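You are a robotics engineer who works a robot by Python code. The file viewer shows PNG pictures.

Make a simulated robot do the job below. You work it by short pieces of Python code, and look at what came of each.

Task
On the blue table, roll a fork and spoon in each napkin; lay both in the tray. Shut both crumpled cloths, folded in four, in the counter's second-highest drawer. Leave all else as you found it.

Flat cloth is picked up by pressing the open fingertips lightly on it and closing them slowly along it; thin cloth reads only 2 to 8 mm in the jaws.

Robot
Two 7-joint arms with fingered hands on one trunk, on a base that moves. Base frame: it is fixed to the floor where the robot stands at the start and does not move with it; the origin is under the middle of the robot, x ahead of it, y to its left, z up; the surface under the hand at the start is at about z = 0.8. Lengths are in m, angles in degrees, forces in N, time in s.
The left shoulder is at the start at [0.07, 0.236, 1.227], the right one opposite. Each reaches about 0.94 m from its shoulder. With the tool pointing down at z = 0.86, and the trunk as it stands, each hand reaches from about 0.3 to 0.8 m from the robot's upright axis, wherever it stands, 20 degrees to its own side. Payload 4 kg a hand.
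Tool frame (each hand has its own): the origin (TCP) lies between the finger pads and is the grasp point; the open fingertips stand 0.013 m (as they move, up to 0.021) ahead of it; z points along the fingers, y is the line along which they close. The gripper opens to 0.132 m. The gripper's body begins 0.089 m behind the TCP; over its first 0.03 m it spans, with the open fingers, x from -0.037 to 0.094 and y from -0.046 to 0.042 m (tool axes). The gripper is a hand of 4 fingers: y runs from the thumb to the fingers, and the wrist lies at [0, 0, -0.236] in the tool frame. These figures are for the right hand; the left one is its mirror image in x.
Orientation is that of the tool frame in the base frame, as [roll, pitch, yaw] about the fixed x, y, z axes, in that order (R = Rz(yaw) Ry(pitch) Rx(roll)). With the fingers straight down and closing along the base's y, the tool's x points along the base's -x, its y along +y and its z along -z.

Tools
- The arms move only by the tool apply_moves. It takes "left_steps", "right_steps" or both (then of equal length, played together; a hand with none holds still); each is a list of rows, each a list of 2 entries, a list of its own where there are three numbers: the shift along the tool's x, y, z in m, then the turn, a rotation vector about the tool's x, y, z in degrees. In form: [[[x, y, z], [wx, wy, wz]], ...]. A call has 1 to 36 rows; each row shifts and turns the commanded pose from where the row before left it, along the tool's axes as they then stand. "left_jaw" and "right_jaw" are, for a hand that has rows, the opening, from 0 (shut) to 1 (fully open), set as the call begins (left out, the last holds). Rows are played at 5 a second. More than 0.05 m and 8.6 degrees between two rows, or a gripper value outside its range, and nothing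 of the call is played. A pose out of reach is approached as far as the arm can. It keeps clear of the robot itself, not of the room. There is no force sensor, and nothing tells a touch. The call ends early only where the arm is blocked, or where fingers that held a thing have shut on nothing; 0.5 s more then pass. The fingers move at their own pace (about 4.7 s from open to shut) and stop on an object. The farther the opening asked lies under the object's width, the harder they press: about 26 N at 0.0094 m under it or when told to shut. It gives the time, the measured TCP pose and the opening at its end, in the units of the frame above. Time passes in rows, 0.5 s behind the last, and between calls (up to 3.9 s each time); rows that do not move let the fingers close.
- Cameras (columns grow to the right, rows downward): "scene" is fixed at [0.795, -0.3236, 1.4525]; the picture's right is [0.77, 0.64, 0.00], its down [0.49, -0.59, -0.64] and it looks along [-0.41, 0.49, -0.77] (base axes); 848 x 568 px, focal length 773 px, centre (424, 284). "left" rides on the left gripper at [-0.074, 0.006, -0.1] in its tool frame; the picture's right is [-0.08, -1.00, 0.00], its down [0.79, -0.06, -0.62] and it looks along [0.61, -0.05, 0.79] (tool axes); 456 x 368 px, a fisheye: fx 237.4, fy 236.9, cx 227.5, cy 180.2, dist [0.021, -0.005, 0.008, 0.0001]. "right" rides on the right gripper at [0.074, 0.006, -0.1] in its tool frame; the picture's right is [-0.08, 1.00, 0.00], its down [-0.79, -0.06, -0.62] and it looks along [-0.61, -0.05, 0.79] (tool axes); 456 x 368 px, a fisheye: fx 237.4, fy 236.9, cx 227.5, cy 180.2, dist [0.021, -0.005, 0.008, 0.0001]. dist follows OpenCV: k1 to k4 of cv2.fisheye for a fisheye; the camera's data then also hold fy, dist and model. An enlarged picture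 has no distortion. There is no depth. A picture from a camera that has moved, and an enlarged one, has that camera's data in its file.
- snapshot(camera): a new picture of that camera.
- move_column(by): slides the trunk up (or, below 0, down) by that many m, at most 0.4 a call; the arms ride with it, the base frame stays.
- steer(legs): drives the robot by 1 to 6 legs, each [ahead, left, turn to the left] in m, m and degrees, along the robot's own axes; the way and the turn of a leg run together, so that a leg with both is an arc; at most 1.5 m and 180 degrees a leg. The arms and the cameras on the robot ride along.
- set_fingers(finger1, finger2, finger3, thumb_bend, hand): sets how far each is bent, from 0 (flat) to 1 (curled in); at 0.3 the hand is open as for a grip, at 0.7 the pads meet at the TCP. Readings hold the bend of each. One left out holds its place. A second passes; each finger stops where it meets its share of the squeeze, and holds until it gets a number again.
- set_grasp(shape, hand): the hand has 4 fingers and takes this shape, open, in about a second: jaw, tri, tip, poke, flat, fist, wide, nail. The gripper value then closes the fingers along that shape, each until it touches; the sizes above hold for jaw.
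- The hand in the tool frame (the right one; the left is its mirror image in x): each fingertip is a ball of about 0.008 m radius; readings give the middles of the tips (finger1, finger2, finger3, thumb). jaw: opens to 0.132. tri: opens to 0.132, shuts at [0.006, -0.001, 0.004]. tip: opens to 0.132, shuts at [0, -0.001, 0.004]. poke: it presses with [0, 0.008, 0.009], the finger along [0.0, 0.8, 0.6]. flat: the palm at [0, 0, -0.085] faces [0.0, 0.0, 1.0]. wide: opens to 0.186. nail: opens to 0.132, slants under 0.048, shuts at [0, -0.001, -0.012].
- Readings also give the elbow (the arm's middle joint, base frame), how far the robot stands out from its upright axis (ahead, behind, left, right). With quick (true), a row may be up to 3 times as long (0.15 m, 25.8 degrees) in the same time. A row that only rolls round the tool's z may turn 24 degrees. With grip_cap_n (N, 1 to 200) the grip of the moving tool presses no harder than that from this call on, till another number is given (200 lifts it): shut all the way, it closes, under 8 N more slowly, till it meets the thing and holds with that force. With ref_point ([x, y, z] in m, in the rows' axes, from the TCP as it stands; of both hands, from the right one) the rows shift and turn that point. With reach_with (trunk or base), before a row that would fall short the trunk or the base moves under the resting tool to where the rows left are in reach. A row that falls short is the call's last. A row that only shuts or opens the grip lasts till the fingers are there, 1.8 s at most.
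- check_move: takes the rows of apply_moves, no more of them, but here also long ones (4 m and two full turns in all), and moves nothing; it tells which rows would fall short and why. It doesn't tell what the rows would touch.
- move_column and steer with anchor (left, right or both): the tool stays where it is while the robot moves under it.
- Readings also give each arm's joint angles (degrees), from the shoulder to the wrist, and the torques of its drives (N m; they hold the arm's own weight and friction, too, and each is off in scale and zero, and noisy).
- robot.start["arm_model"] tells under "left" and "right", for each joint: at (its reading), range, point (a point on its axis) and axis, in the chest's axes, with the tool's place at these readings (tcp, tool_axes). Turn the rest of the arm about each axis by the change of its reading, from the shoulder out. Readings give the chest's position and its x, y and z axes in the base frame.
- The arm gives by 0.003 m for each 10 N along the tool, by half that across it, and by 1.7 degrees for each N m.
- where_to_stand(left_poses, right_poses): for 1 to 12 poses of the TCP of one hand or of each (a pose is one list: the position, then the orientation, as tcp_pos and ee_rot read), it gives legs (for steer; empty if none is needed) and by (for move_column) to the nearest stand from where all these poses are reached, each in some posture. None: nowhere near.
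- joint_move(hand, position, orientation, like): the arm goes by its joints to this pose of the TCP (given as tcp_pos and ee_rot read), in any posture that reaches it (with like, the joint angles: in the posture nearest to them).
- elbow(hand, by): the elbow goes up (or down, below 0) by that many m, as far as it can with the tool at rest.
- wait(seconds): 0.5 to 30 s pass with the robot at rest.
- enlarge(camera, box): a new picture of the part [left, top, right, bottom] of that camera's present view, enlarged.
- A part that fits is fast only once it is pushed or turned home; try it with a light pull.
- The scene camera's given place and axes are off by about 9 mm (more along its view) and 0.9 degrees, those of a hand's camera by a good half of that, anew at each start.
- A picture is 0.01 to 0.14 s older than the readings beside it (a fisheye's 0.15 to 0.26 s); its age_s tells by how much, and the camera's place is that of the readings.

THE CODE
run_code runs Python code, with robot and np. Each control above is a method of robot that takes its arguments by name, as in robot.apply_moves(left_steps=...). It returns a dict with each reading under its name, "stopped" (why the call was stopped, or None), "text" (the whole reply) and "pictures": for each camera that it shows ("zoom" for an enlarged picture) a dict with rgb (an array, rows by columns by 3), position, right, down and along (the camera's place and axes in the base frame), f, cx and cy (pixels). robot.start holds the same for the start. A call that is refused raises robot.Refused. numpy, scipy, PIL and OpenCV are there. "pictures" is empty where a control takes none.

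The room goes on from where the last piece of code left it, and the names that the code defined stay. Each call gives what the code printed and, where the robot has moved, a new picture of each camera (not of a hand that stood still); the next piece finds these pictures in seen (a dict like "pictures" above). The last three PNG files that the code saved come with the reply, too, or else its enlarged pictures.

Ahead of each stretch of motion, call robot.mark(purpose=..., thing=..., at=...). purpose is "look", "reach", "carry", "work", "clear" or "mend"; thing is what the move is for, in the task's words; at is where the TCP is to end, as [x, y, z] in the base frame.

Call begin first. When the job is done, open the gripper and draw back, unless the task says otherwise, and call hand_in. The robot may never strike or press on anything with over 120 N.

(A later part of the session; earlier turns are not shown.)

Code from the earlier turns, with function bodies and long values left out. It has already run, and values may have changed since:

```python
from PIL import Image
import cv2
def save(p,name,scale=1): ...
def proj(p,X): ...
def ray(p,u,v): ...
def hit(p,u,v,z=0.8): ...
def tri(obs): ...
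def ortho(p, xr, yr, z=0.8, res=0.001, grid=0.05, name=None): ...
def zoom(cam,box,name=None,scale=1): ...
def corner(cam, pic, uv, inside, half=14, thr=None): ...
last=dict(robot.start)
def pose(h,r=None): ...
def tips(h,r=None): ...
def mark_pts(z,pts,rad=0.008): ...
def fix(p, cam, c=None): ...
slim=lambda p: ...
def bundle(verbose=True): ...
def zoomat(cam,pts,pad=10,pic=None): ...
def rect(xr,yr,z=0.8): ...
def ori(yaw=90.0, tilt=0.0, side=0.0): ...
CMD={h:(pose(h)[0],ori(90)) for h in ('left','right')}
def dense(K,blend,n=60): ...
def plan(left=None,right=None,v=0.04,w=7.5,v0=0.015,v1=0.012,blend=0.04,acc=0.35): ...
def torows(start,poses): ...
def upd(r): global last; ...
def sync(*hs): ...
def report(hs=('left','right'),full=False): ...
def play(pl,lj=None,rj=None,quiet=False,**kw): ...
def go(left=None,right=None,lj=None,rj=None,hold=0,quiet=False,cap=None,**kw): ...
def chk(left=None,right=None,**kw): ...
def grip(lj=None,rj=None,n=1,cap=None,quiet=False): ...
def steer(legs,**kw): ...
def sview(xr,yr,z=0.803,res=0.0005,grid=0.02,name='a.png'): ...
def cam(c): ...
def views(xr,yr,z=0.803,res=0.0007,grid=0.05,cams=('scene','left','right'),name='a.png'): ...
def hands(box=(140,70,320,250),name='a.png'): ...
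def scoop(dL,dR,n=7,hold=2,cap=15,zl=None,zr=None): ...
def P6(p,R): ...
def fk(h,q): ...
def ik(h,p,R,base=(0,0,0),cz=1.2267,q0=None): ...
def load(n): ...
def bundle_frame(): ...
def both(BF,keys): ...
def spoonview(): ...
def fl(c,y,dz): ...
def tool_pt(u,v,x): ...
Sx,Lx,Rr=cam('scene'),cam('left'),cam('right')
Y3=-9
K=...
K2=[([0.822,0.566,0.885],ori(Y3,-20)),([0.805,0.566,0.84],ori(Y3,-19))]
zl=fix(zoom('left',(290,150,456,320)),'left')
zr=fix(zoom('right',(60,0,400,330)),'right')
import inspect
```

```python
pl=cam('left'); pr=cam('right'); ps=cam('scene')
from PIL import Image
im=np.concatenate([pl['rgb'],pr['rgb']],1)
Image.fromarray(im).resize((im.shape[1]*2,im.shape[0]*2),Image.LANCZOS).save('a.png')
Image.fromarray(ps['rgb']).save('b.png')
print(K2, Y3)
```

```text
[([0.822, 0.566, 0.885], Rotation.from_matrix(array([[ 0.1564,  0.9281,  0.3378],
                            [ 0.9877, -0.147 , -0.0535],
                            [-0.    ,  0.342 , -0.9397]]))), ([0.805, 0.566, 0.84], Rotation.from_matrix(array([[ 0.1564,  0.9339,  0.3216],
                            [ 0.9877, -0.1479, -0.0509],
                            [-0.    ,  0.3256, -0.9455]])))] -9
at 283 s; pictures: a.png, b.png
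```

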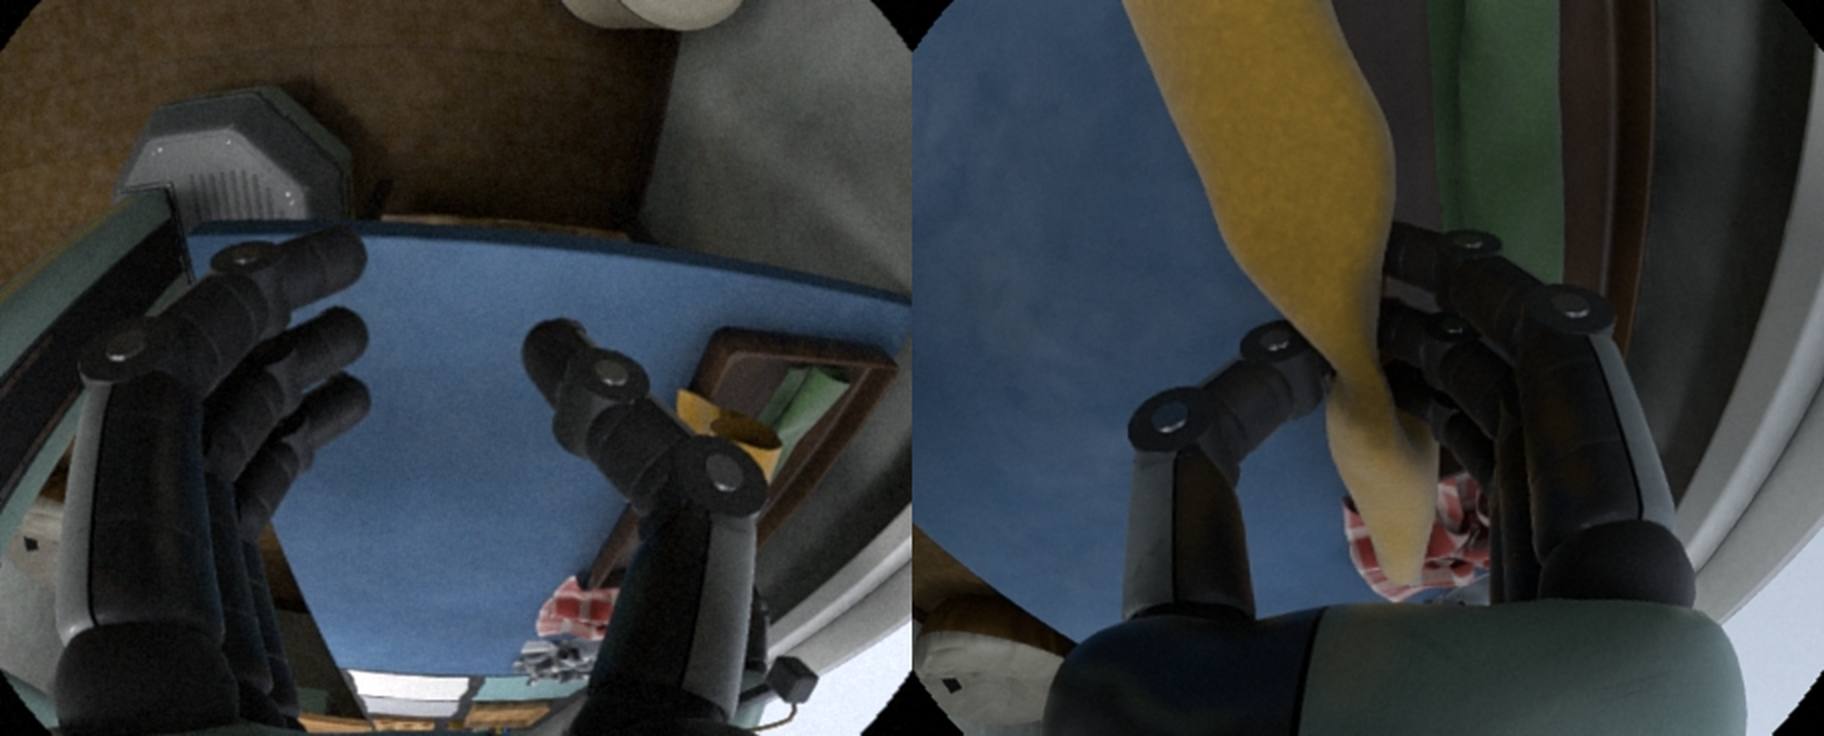

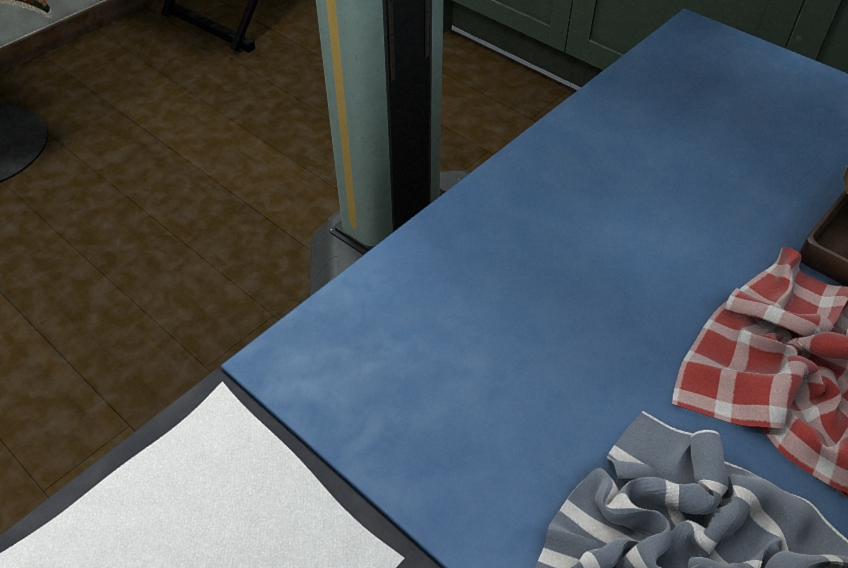

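```python
robot.mark(purpose='carry',thing='yellow napkin rolled round fork and spoon',at=[0.805,0.564,0.84])
K2=[([0.822,0.564,0.885],ori(-9,-20)),([0.805,0.564,0.84],ori(-9,-19))]
go(right=K2,v=0.014,w=5,v0=0.008,v1=0.006)
pl=cam('left'); pr=cam('right')
im=np.concatenate([pl['rgb'],pr['rgb']],1)
Image.fromarray(im).resize((im.shape[1]*2,im.shape[0]*2),Image.LANCZOS).save('a.png')
z=zoom('left',[320,150,456,290]); save(z,'b.png')
```

```text
t 285.5 rows 9
R [0.8053 0.5668 0.8392] err mm [ 0.3  2.8 -0.8] deg [0.  0.1 0.1] gap 0.0 bend [0.69, 0.71, 0.7, 0.68] j [88, -10, -112, 37, -65, -1, 150]
at 285 s; pictures: scene, right, a.png, b.png
```

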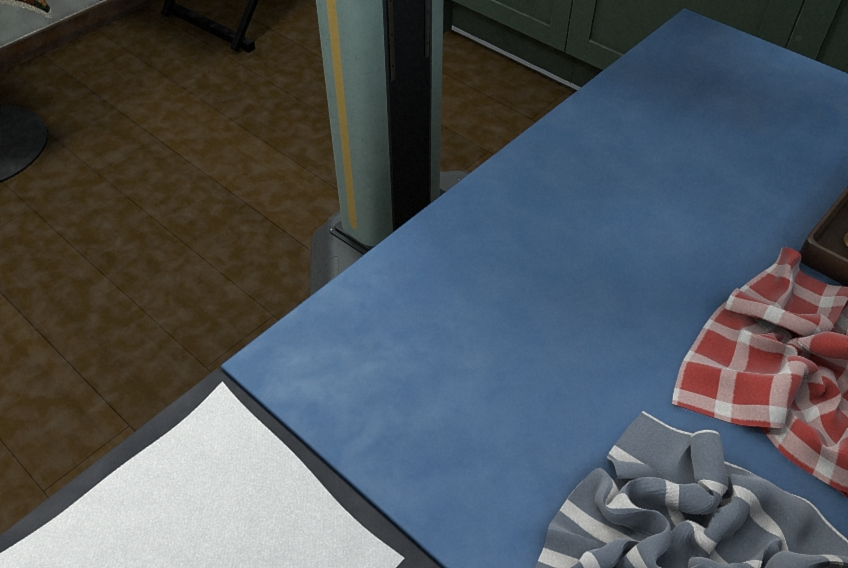

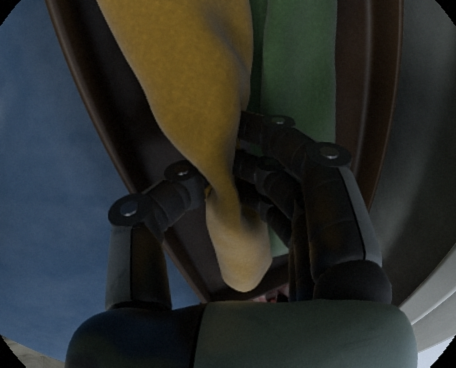

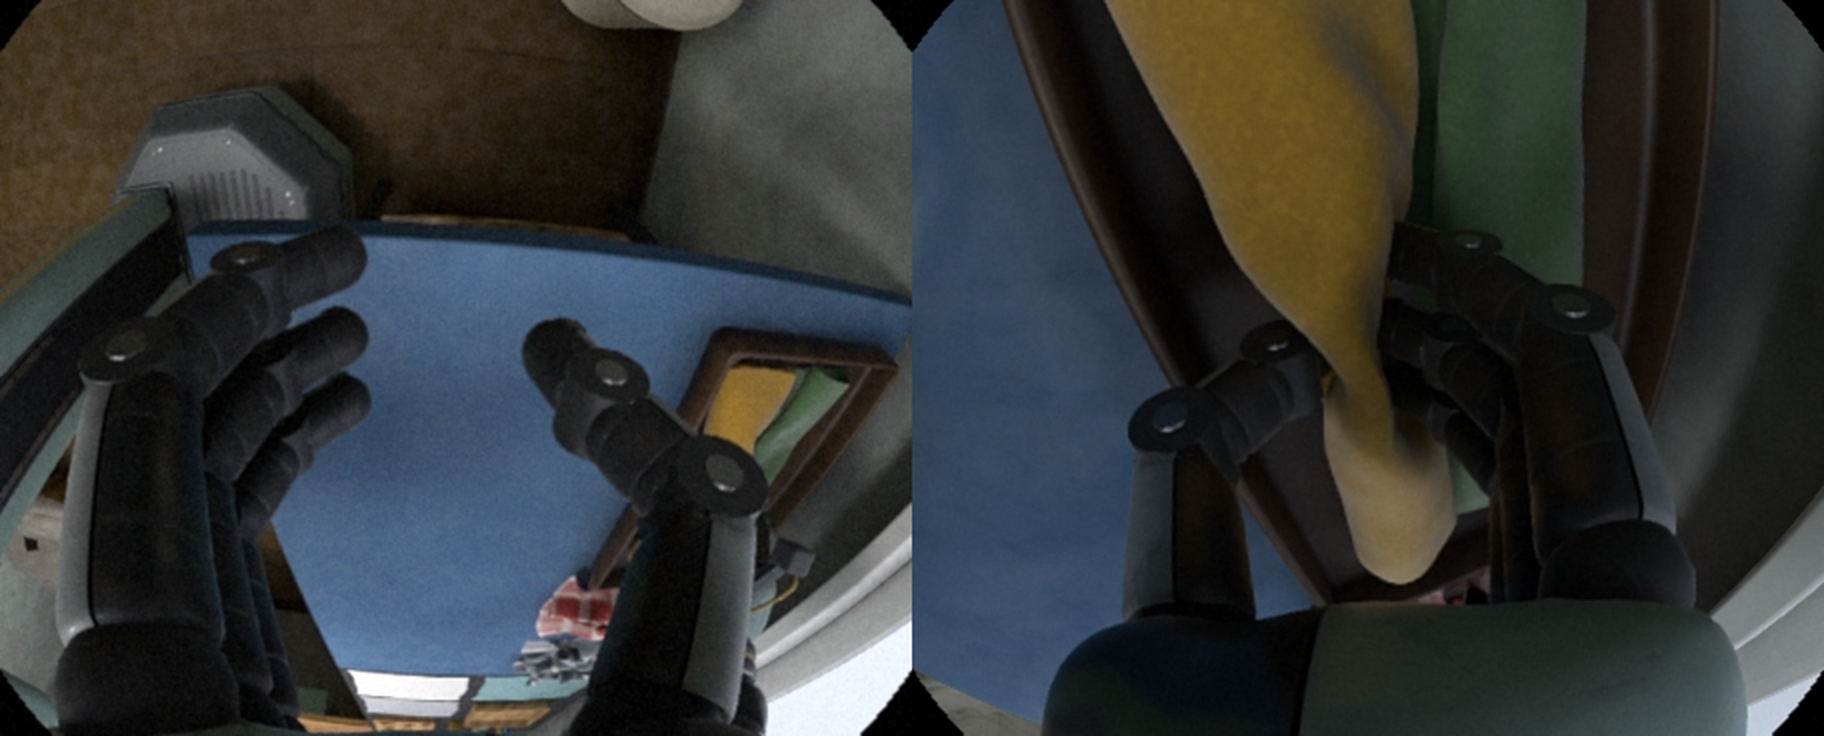

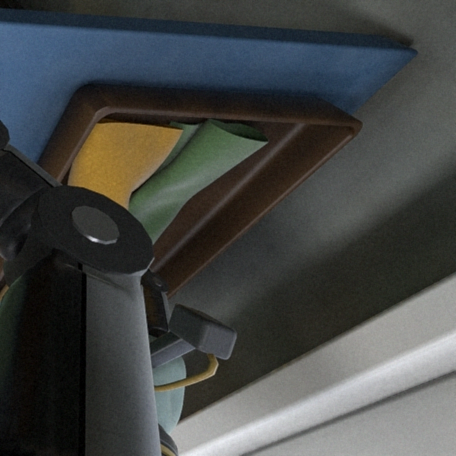

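```python
go(right=[([0.803,0.564,0.833],ori(-9,-19))],v=0.005,v0=0.004,v1=0.003,quiet=True)
robot.mark(purpose='clear',thing='yellow napkin rolled round fork and spoon',at=[0.76,0.564,0.95])
go(right=[([0.803,0.564,0.8345],ori(-9,-19)),([0.804,0.564,0.843],ori(-9,-19))],rj=0.27,v=0.0016,v0=0.0012,v1=0.0016)
pr=cam('right'); save(pr,'a.png',2)
```

```text
t 288.3 rows 7
R [0.8036 0.5671 0.8411] err mm [-0.4  3.1 -1.9] deg [0.  0.2 0.1] gap 0.0382 bend [0.59, 0.59, 0.59, 0.58] j [88, -10, -111, 37, -65, -1, 150]
at 289 s; pictures: scene, right, a.png
```

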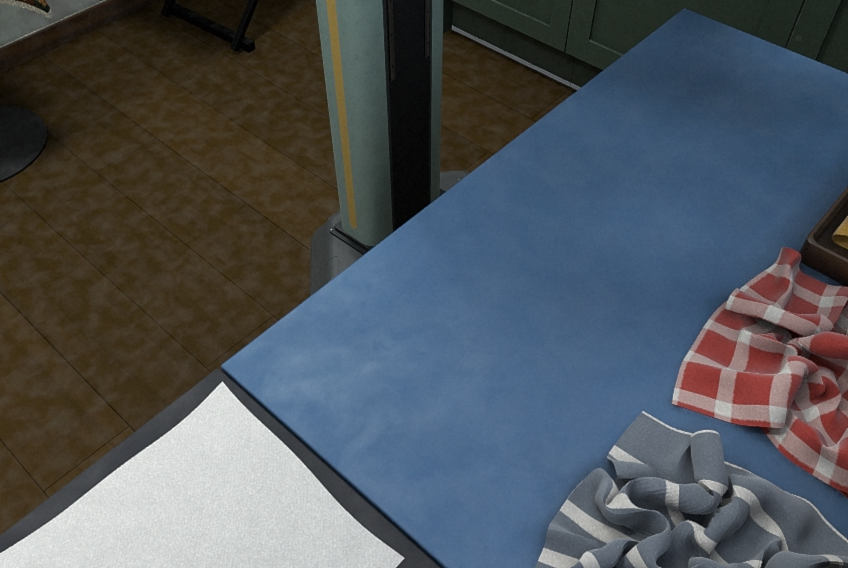

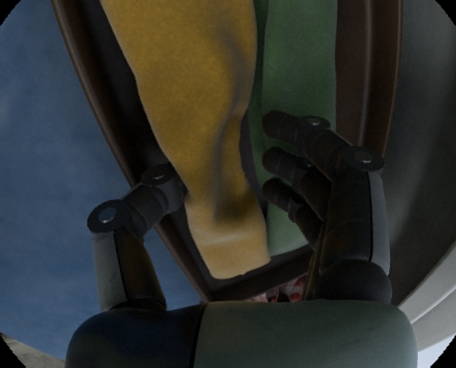

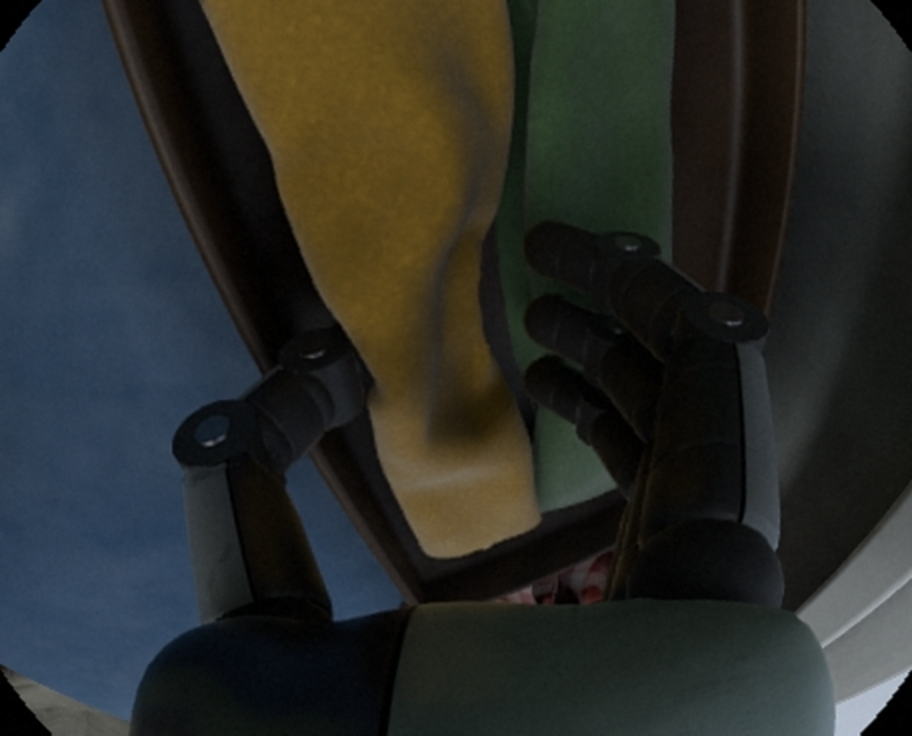

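```python
go(right=[([0.802,0.564,0.862],ori(-9,-19))],rj=0.46,v=0.0035,v0=0.003,v1=0.0035,quiet=True)
pr=cam('right'); save(pr,'a.png',2)
```

```text
at 292 s; pictures: scene, right, a.png
```

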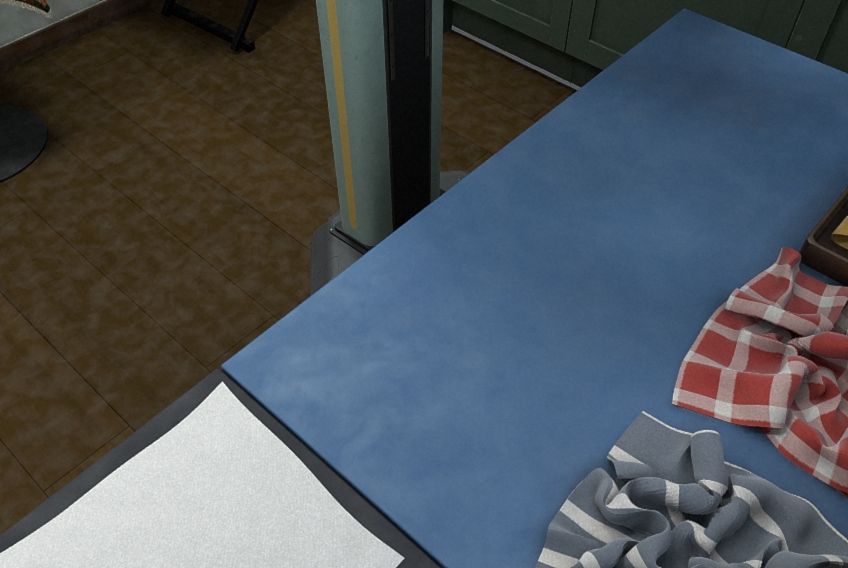

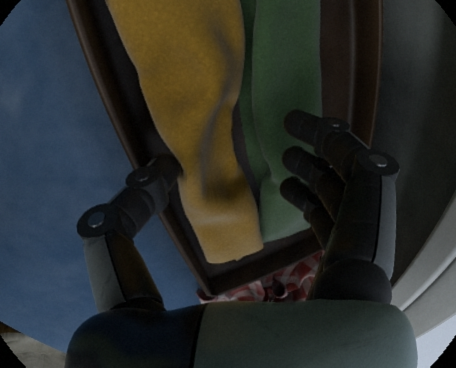

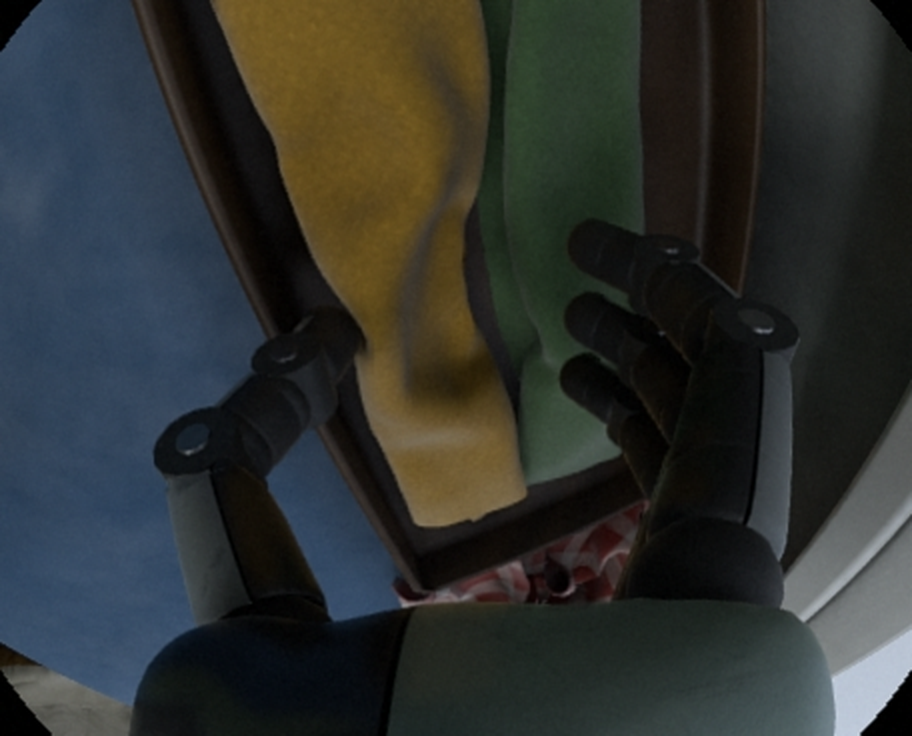

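```python
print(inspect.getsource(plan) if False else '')
KR=[([0.795,0.56,0.90],ori(-4,-17)),([0.75,0.50,0.98],ori(55,-5,0)),([0.715,0.45,1.0],ori(115,0)),([0.70,0.41,1.0],ori(177.5,0))]
KL=[([0.56,0.82,0.975],ori(177.5,0)),([0.58,0.81,0.99],ori(177.5,0)),([0.64,0.77,1.0],ori(177.5,0)),([0.70,0.71,1.0],ori(177.5,0))]
r=chk(left=KL,right=KR,w=8.4)
print(r)
```

```text
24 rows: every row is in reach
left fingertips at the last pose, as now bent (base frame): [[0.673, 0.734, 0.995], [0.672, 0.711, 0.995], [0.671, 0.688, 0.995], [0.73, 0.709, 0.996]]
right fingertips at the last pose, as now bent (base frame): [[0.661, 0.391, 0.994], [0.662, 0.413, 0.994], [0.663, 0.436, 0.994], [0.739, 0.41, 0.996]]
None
at 292 s; pictures: scene
```

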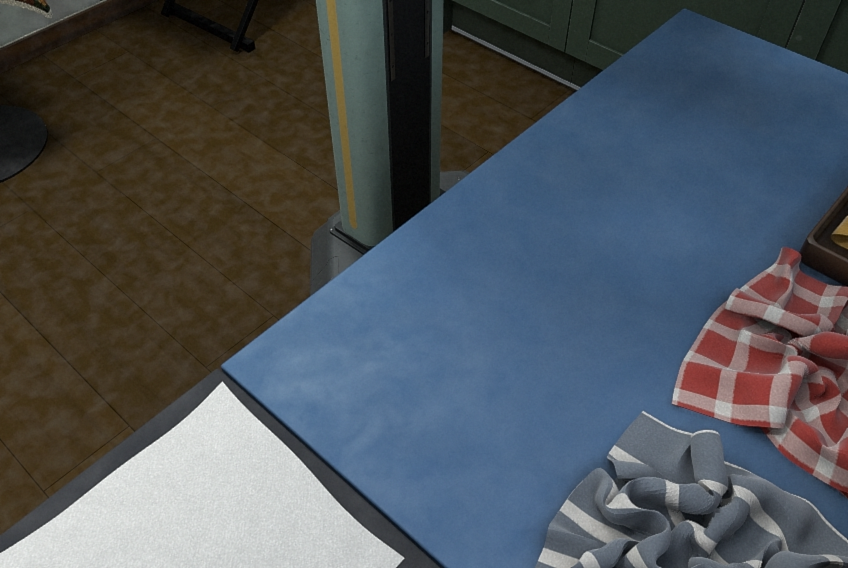

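```python
robot.mark(purpose='clear',thing='yellow napkin rolled round fork and spoon',at=[0.70,0.41,1.0])
go(left=KL,right=KR,w=8.4)
views((0.68,1.0),(0.34,0.78),z=0.825,res=0.0007,cams=('left','right'),name='a.png')
```

```text
t 298.1 rows 24
L [0.7006 0.7097 1.0005] err mm [ 0.6 -0.3  0.5] deg [0.  0.1 0.1] gap 0.039 bend [0.58, 0.58, 0.58, 0.58] j [117, 19, -122, 79, -73, 29, -35]
R [0.6995 0.4111 0.9992] err mm [-0.5  1.1 -0.8] deg [-0.2  0.2 -0.2] gap 0.0598 bend [0.52, 0.52, 0.52, 0.52] j [120, 15, -128, 80, -66, 34, -26]
at 298 s; pictures: scene, right, left, a.png
```

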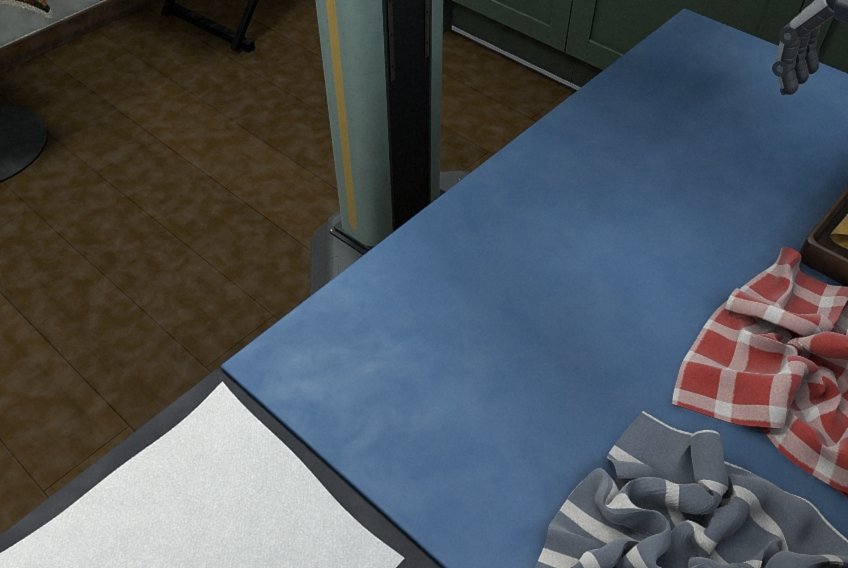

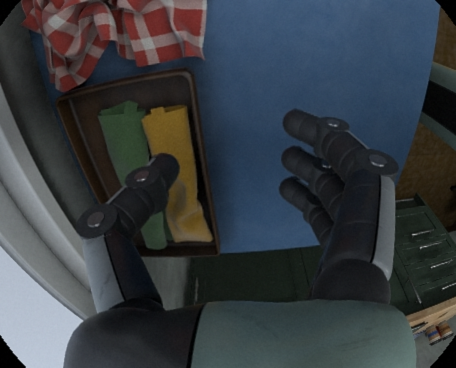

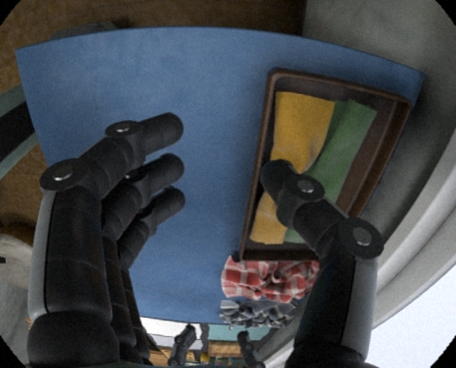

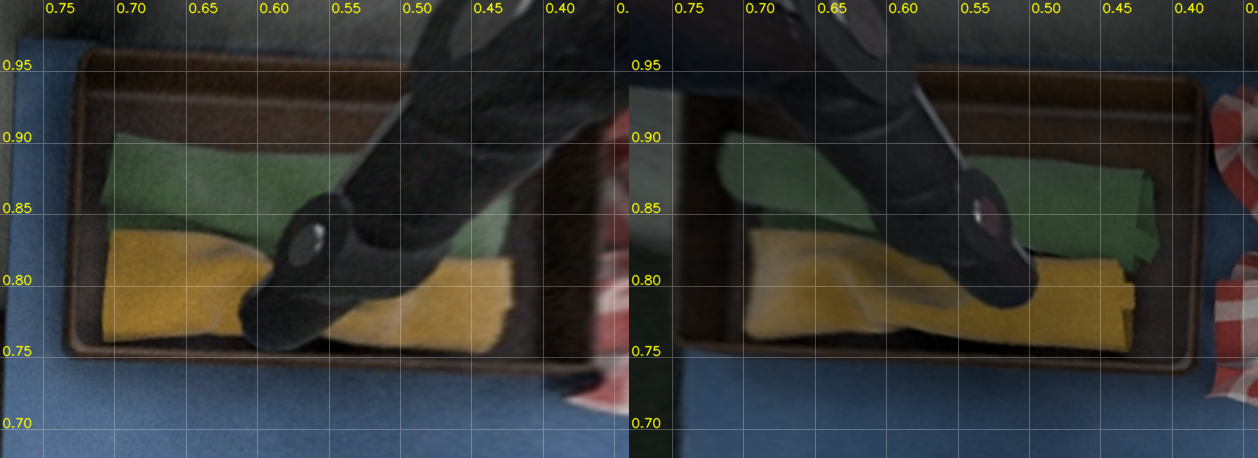

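```python
z1=zoom('right',[50,60,250,265]); z2=zoom('left',[230,60,420,270]); 
im=np.concatenate([cv2.resize(z1['rgb'],(700,700)),cv2.resize(z2['rgb'],(700,700))],1) if 'cv2' in globals() else None
Image.fromarray(im).save('a.png')
zr0=zoom('right',[20,0,220,100]); save(zr0,'b.png',2)
zd0=zoom('right',[370,180,456,340]); save(zd0,'c.png',2)
PR_A=cam('right'); PL_A=cam('left')
```

```text
at 298 s; pictures: a.png, b.png, c.png
```

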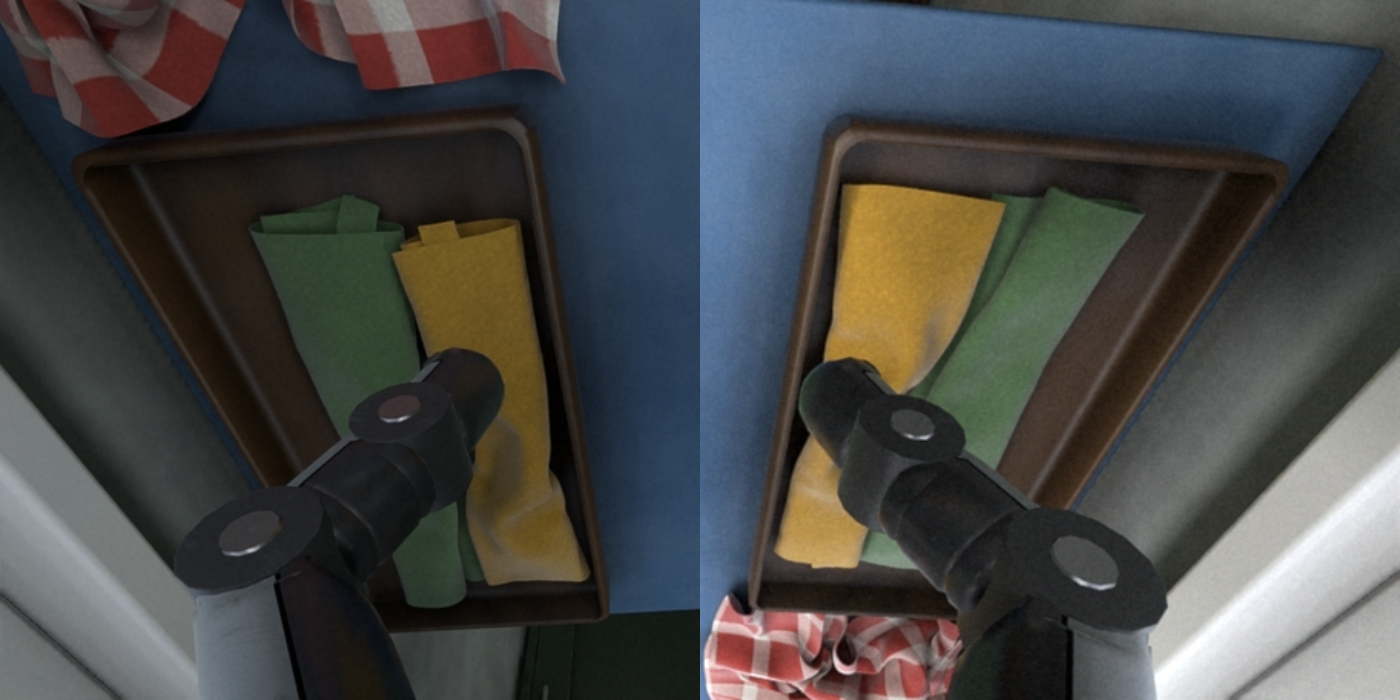

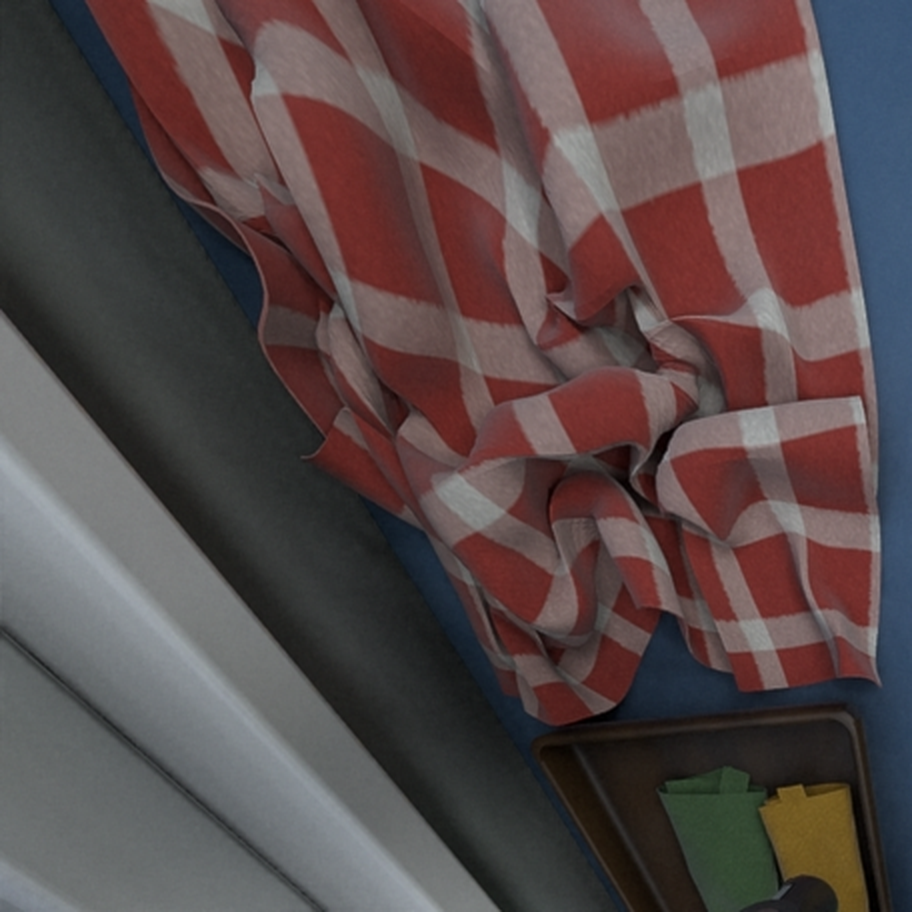

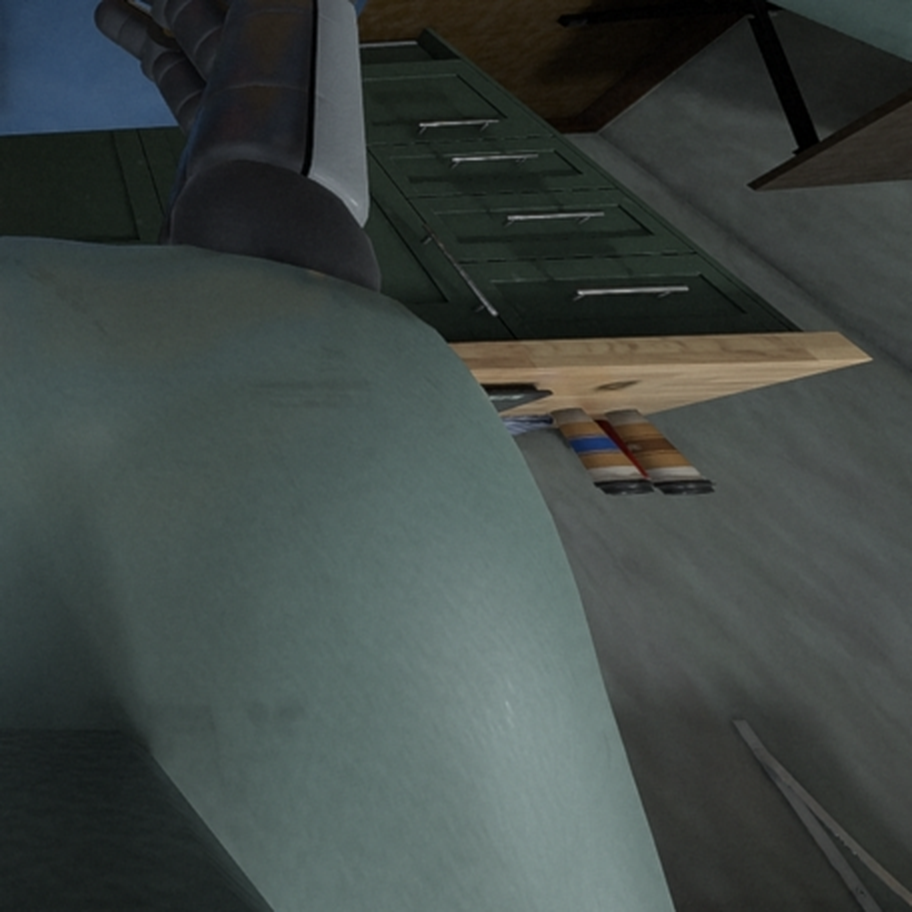

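```python
ZD0=zd0
robot.mark(purpose='reach',thing='red checked cloth',at=[0.70,0.125,1.0])
steer([[0.0,-0.29,0]])
print({k:last[k] for k in last if 'base' in k})
views((0.62,1.0),(-0.16,0.46),z=0.812,res=0.0007,cams=('left','right'),name='a.png')
```

```text
t 300.6 base [0.0835, 0.2634, 0.2] stopped None
L [0.6995 0.4252 0.9997] err mm [0. 0. 0.] deg [0. 0. 0.] gap 0.039 bend [0.58, 0.58, 0.58, 0.58] j [117, 19, -122, 79, -73, 29, -35]
R [0.7004 0.1263 0.9992] err mm [0. 0. 0.] deg [0. 0. 0.] gap 0.0598 bend [0.52, 0.52, 0.52, 0.52] j [120, 15, -128, 80, -66, 34, -26]
{}
at 301 s; pictures: scene, right, left, a.png
```

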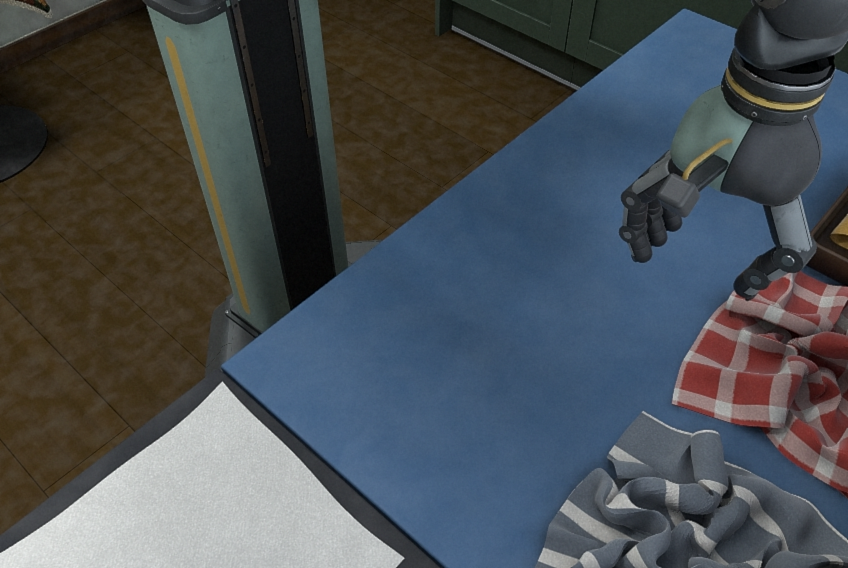

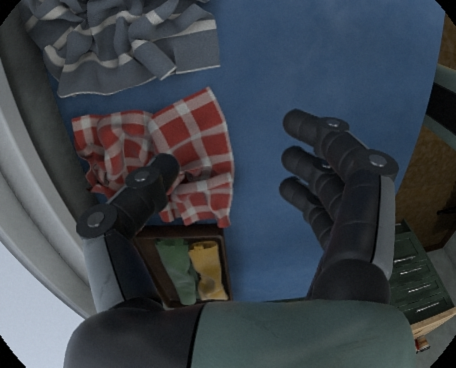

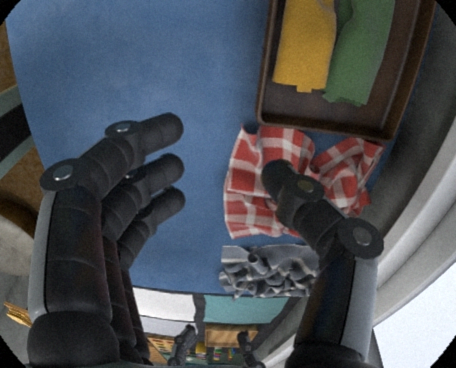

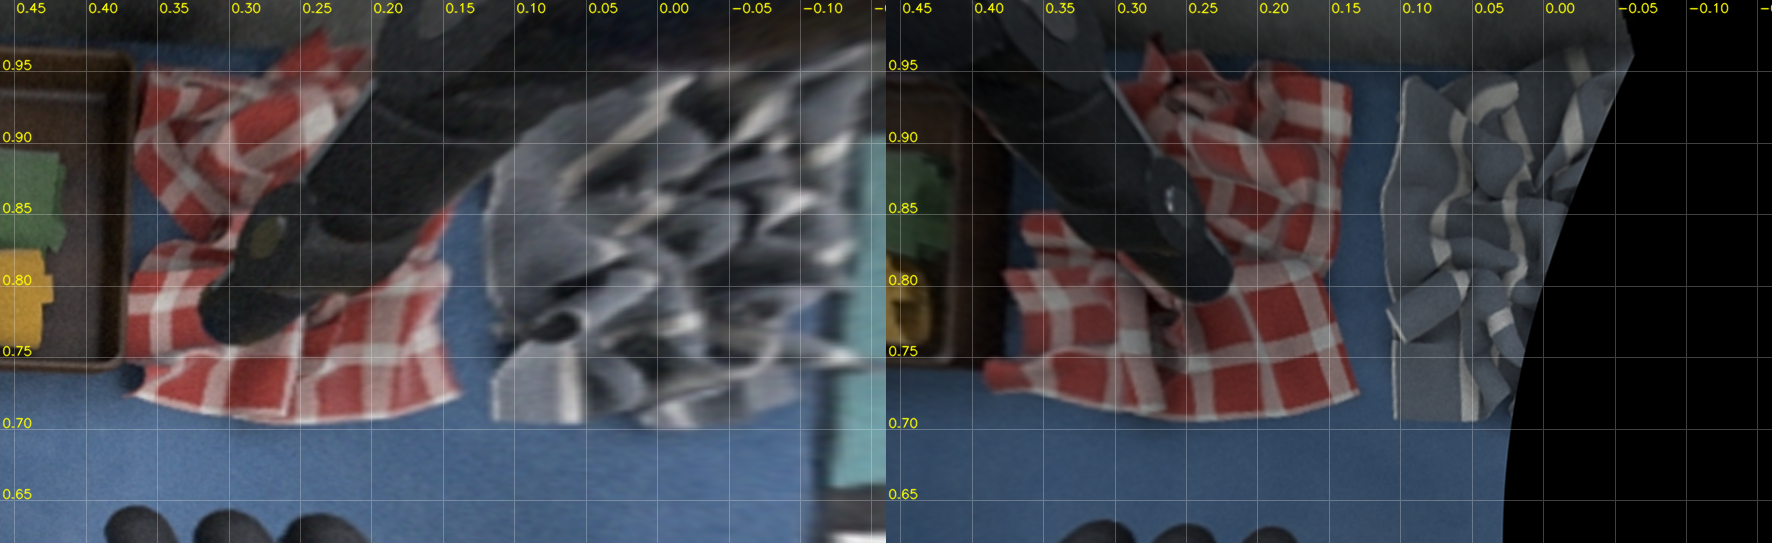

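```python
ZL1=zoom('left',[205,105,305,205]); ZR1=zoom('right',[150,75,250,175]); ZR2=zoom('right',[160,160,250,250]); ZL2=zoom('left',[200,170,290,260])
im=np.concatenate([cv2.resize(z['rgb'],(684,684),interpolation=cv2.INTER_CUBIC) for z in (ZL1,ZR2)],1); Image.fromarray(im).save('a.png')
im=np.concatenate([cv2.resize(z['rgb'],(684,684),interpolation=cv2.INTER_CUBIC) for z in (ZL2,ZR1)],1); Image.fromarray(im).save('b.png')
ZS=zoom('scene',[648,230,848,480]); save(ZS,'c.png')
ZD1=zoom('right',[385,210,456,340])
PR_B=cam('right'); PL_B=cam('left')
print(ZL1['rgb'].shape, ZS['rgb'].shape)
```

```text
(456, 456, 3) (568, 848, 3)
at 301 s; pictures: a.png, b.png, c.png
```

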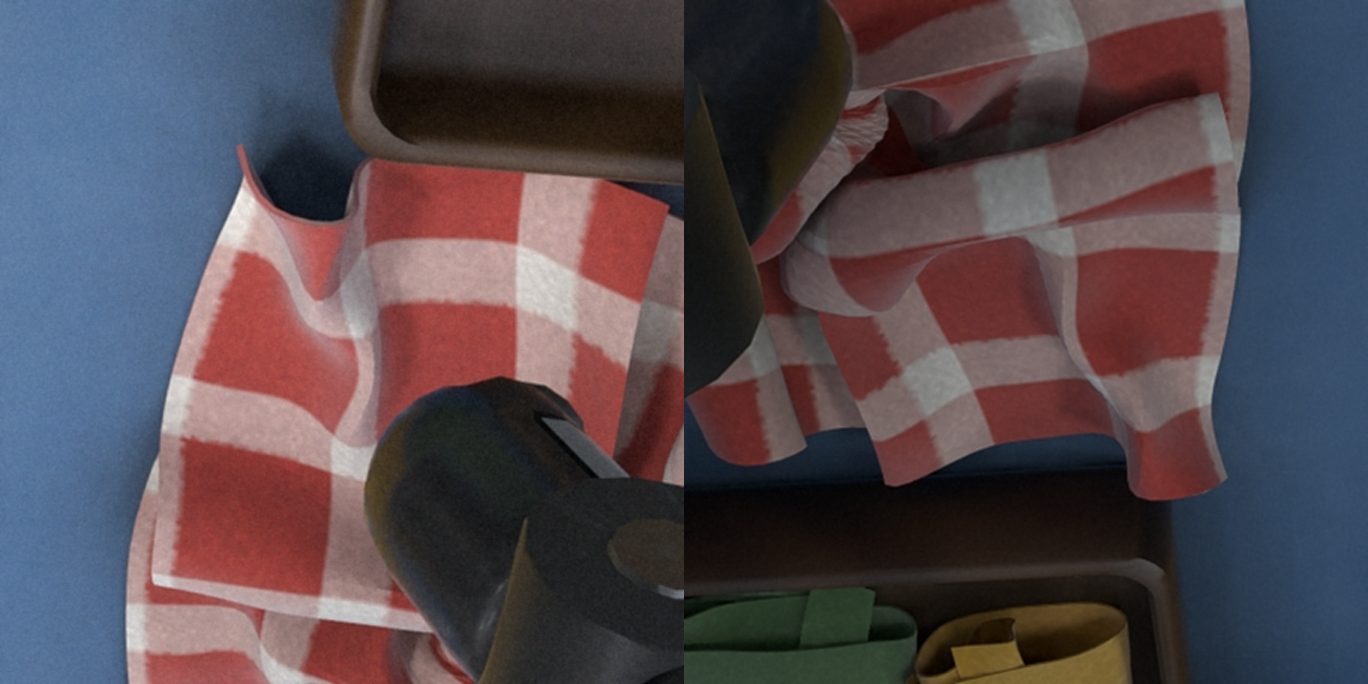

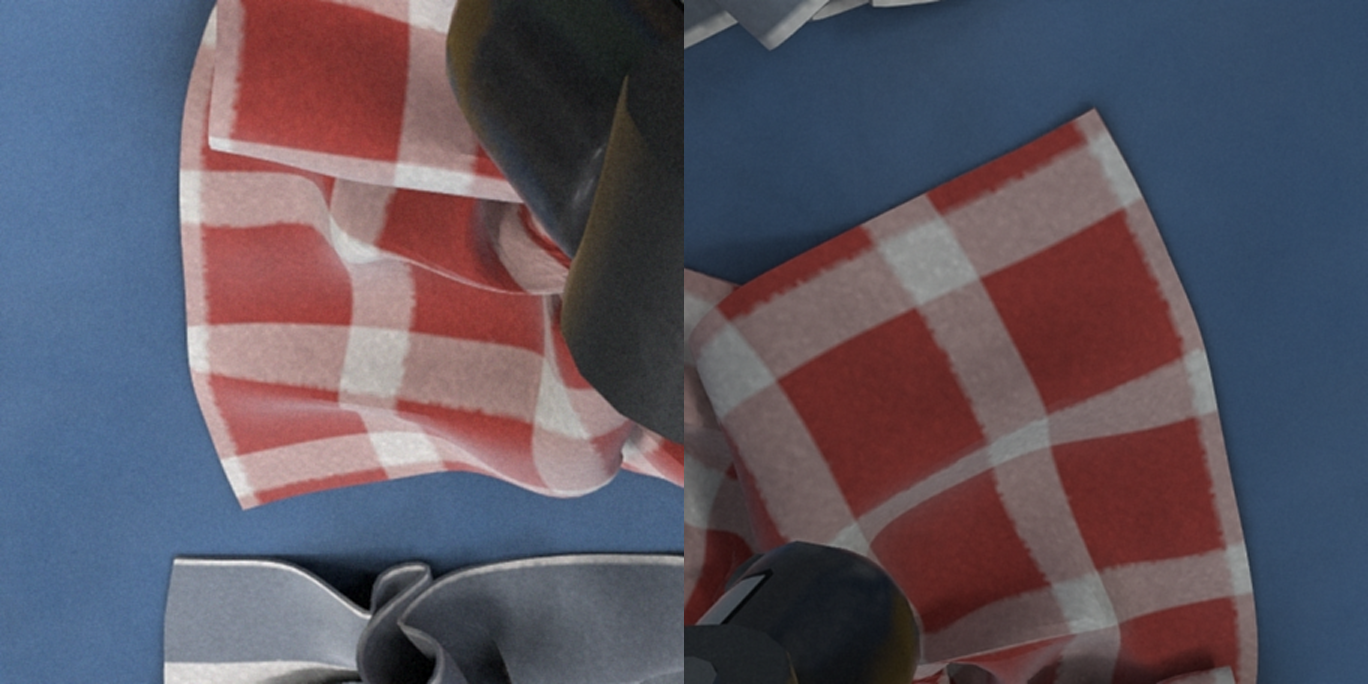

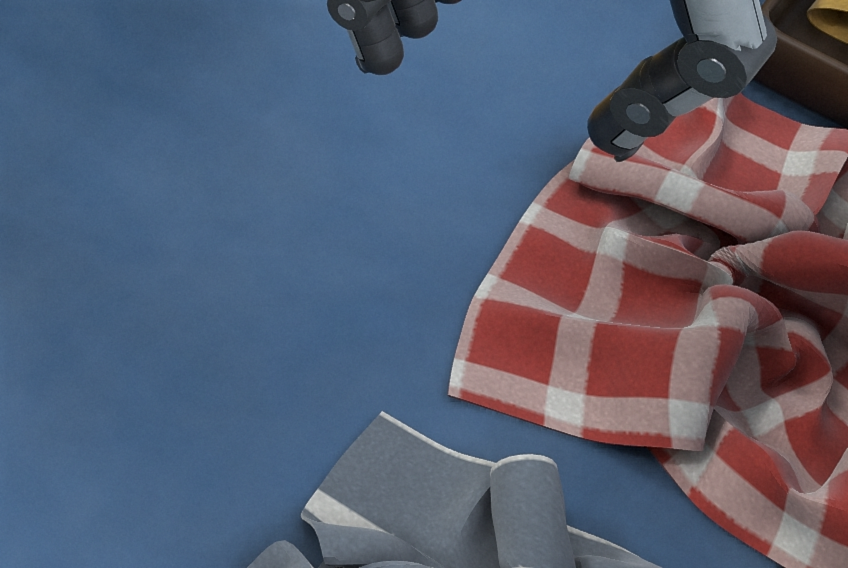

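```python
s=1.5
print('Lcorner',tri([(ZL1,241/s,146/s),(ZR2,(1227-684)/s,478/s)]))
print('arch top',tri([(ZL1,305/s,222/s),(ZR2,(1172-684)/s,499/s)]))
print('arch far foot',tri([(ZL1,372/s,160/s),(ZR2,(1110-684)/s,436/s)]))
print('pleat',tri([(ZL1,153/s,580/s),(ZR2,(1216-684)/s,95/s)]))
print('white1 edge',tri([(ZL1,172/s,377/s),(ZR2,(1240-684)/s,252/s)]))
print('white0 edge',tri([(ZL1,220/s,243/s),(ZR2,(1217-684)/s,355/s)]))
print('Rcorner',tri([(ZL2,244/s,509/s),(ZR1,(1094-684)/s,109/s),(ZS,449,395)]))
print('Rcorner2',tri([(ZL2,244/s,509/s),(ZR1,(1094-684)/s,109/s)]))
print('grey corner',tri([(ZL2,174/s,557/s),(ZS,382,411)]))
print('tray corner',hit(ZL1,345/s,135/s,0.835), hit(ZL1,500/s,168/s,0.835))
# period of the check
for u,v in [(1105,140),(1193,355),(1236,545)]:
    print(hit(ZR1,(u-684)/s,v/s,0.804))
for u,v in [(1094,109),(925,195),(862,228),(720,300)]:
    print(hit(ZR1,(u-684)/s,v/s,0.804))
```

```text
Lcorner (array([0.72  , 0.3733, 0.8185]), [0.0011199253700207295, 0.0011197932901063096])
arch top (array([0.7324, 0.364 , 0.8317]), [0.0009482813363671157, 0.00094814039898278])
arch far foot (array([0.7481, 0.3665, 0.8077]), [0.001245061465563668, 0.001244956622702594])
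pleat (array([0.7087, 0.2592, 0.817 ]), [0.002225676272659079, 0.0022258229141859944])
white1 edge (array([0.7098, 0.3112, 0.8066]), [0.0013199936733720877, 0.001319985442731252])
white0 edge (array([0.7187, 0.3447, 0.8049]), [0.00149484025780744, 0.0014947860045981761])
Rcorner (array([0.726 , 0.1267, 0.8087]), [0.005161804824865348, 0.005389007349636564, 0.009054342119209115])
Rcorner2 (array([0.7214, 0.1293, 0.8136]), [0.0003037172222110298, 0.0003059534174577806])
grey corner (array([0.7099, 0.0993, 0.8068]), [0.006669606585405215, 0.006669040828661128])
tray corner [0.7365 0.3837 0.835 ] [0.7663 0.3785 0.835 ]
[0.7216 0.1378 0.804 ]
[0.7101 0.1845 0.804 ]
[0.7061 0.233  0.804 ]
[0.7227 0.1318 0.804 ]
[0.7593 0.144  0.804 ]
[0.7736 0.149  0.804 ]
[0.8073 0.1603 0.804 ]
at 301 s; pictures: none, as the robot has not moved
```

```python
def pinch_pose(corner, din, dalong, yaw, h):
    # corner xy; din = distance of TCP into the cloth (along thumb direction); dalong = distance along the edge (+ = to the left when yaw=180)
    a=np.radians(yaw); ty=np.array([np.cos(a),np.sin(a)]); inn=-ty; lf=np.array([-inn[1],inn[0]])
    return np.array(corner)+din*inn+dalong*lf
pR=pinch_pose([0.7227,0.1318],0.017,0.018,195,'right'); pL=np.array([0.734,0.351])
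print(pR,pL)
KL=[([pL[0]-0.004,pL[1]+0.002,0.90],ori(172,0)),([pL[0],pL[1],0.858],ori(172,0))]
KR=[([pR[0]-0.004,pR[1],0.90],ori(194,0)),([pR[0],pR[1],0.85],ori(195,0))]
chk(left=KL,right=KR)
robot.mark(purpose='reach',thing='red checked cloth, near corners',at=[pR[0],pR[1],0.815])
go(left=KL,right=KR,lj=0.3,rj=0.28,v=0.03)
hands((120,60,340,280))
```

```text
[0.7345 0.1536] [0.734 0.351]
7 rows: every row is in reach
left fingertips at the last pose, as now bent (base frame): [[0.71, 0.378, 0.853], [0.706, 0.355, 0.853], [0.703, 0.332, 0.853], [0.764, 0.347, 0.854]]
right fingertips at the last pose, as now bent (base frame): [[0.704, 0.123, 0.845], [0.698, 0.145, 0.845], [0.692, 0.167, 0.845], [0.772, 0.165, 0.847]]
t 302.8 rows 8
L [0.7345 0.3512 0.8579] err mm [ 0.5  0.2 -0.1] deg [-0.  -0.3  0.2] gap 0.039 bend [0.58, 0.58, 0.58, 0.58] j [100, 4, -126, 60, -62, 25, -39]
R [0.7339 0.1543 0.8499] err mm [-0.6  0.7 -0.1] deg [ 0.  -0.   0.1] gap 0.0367 bend [0.59, 0.59, 0.59, 0.59] j [100, 8, -127, 62, -62, 24, -48]
at 303 s; pictures: scene, right, left, a.png
```

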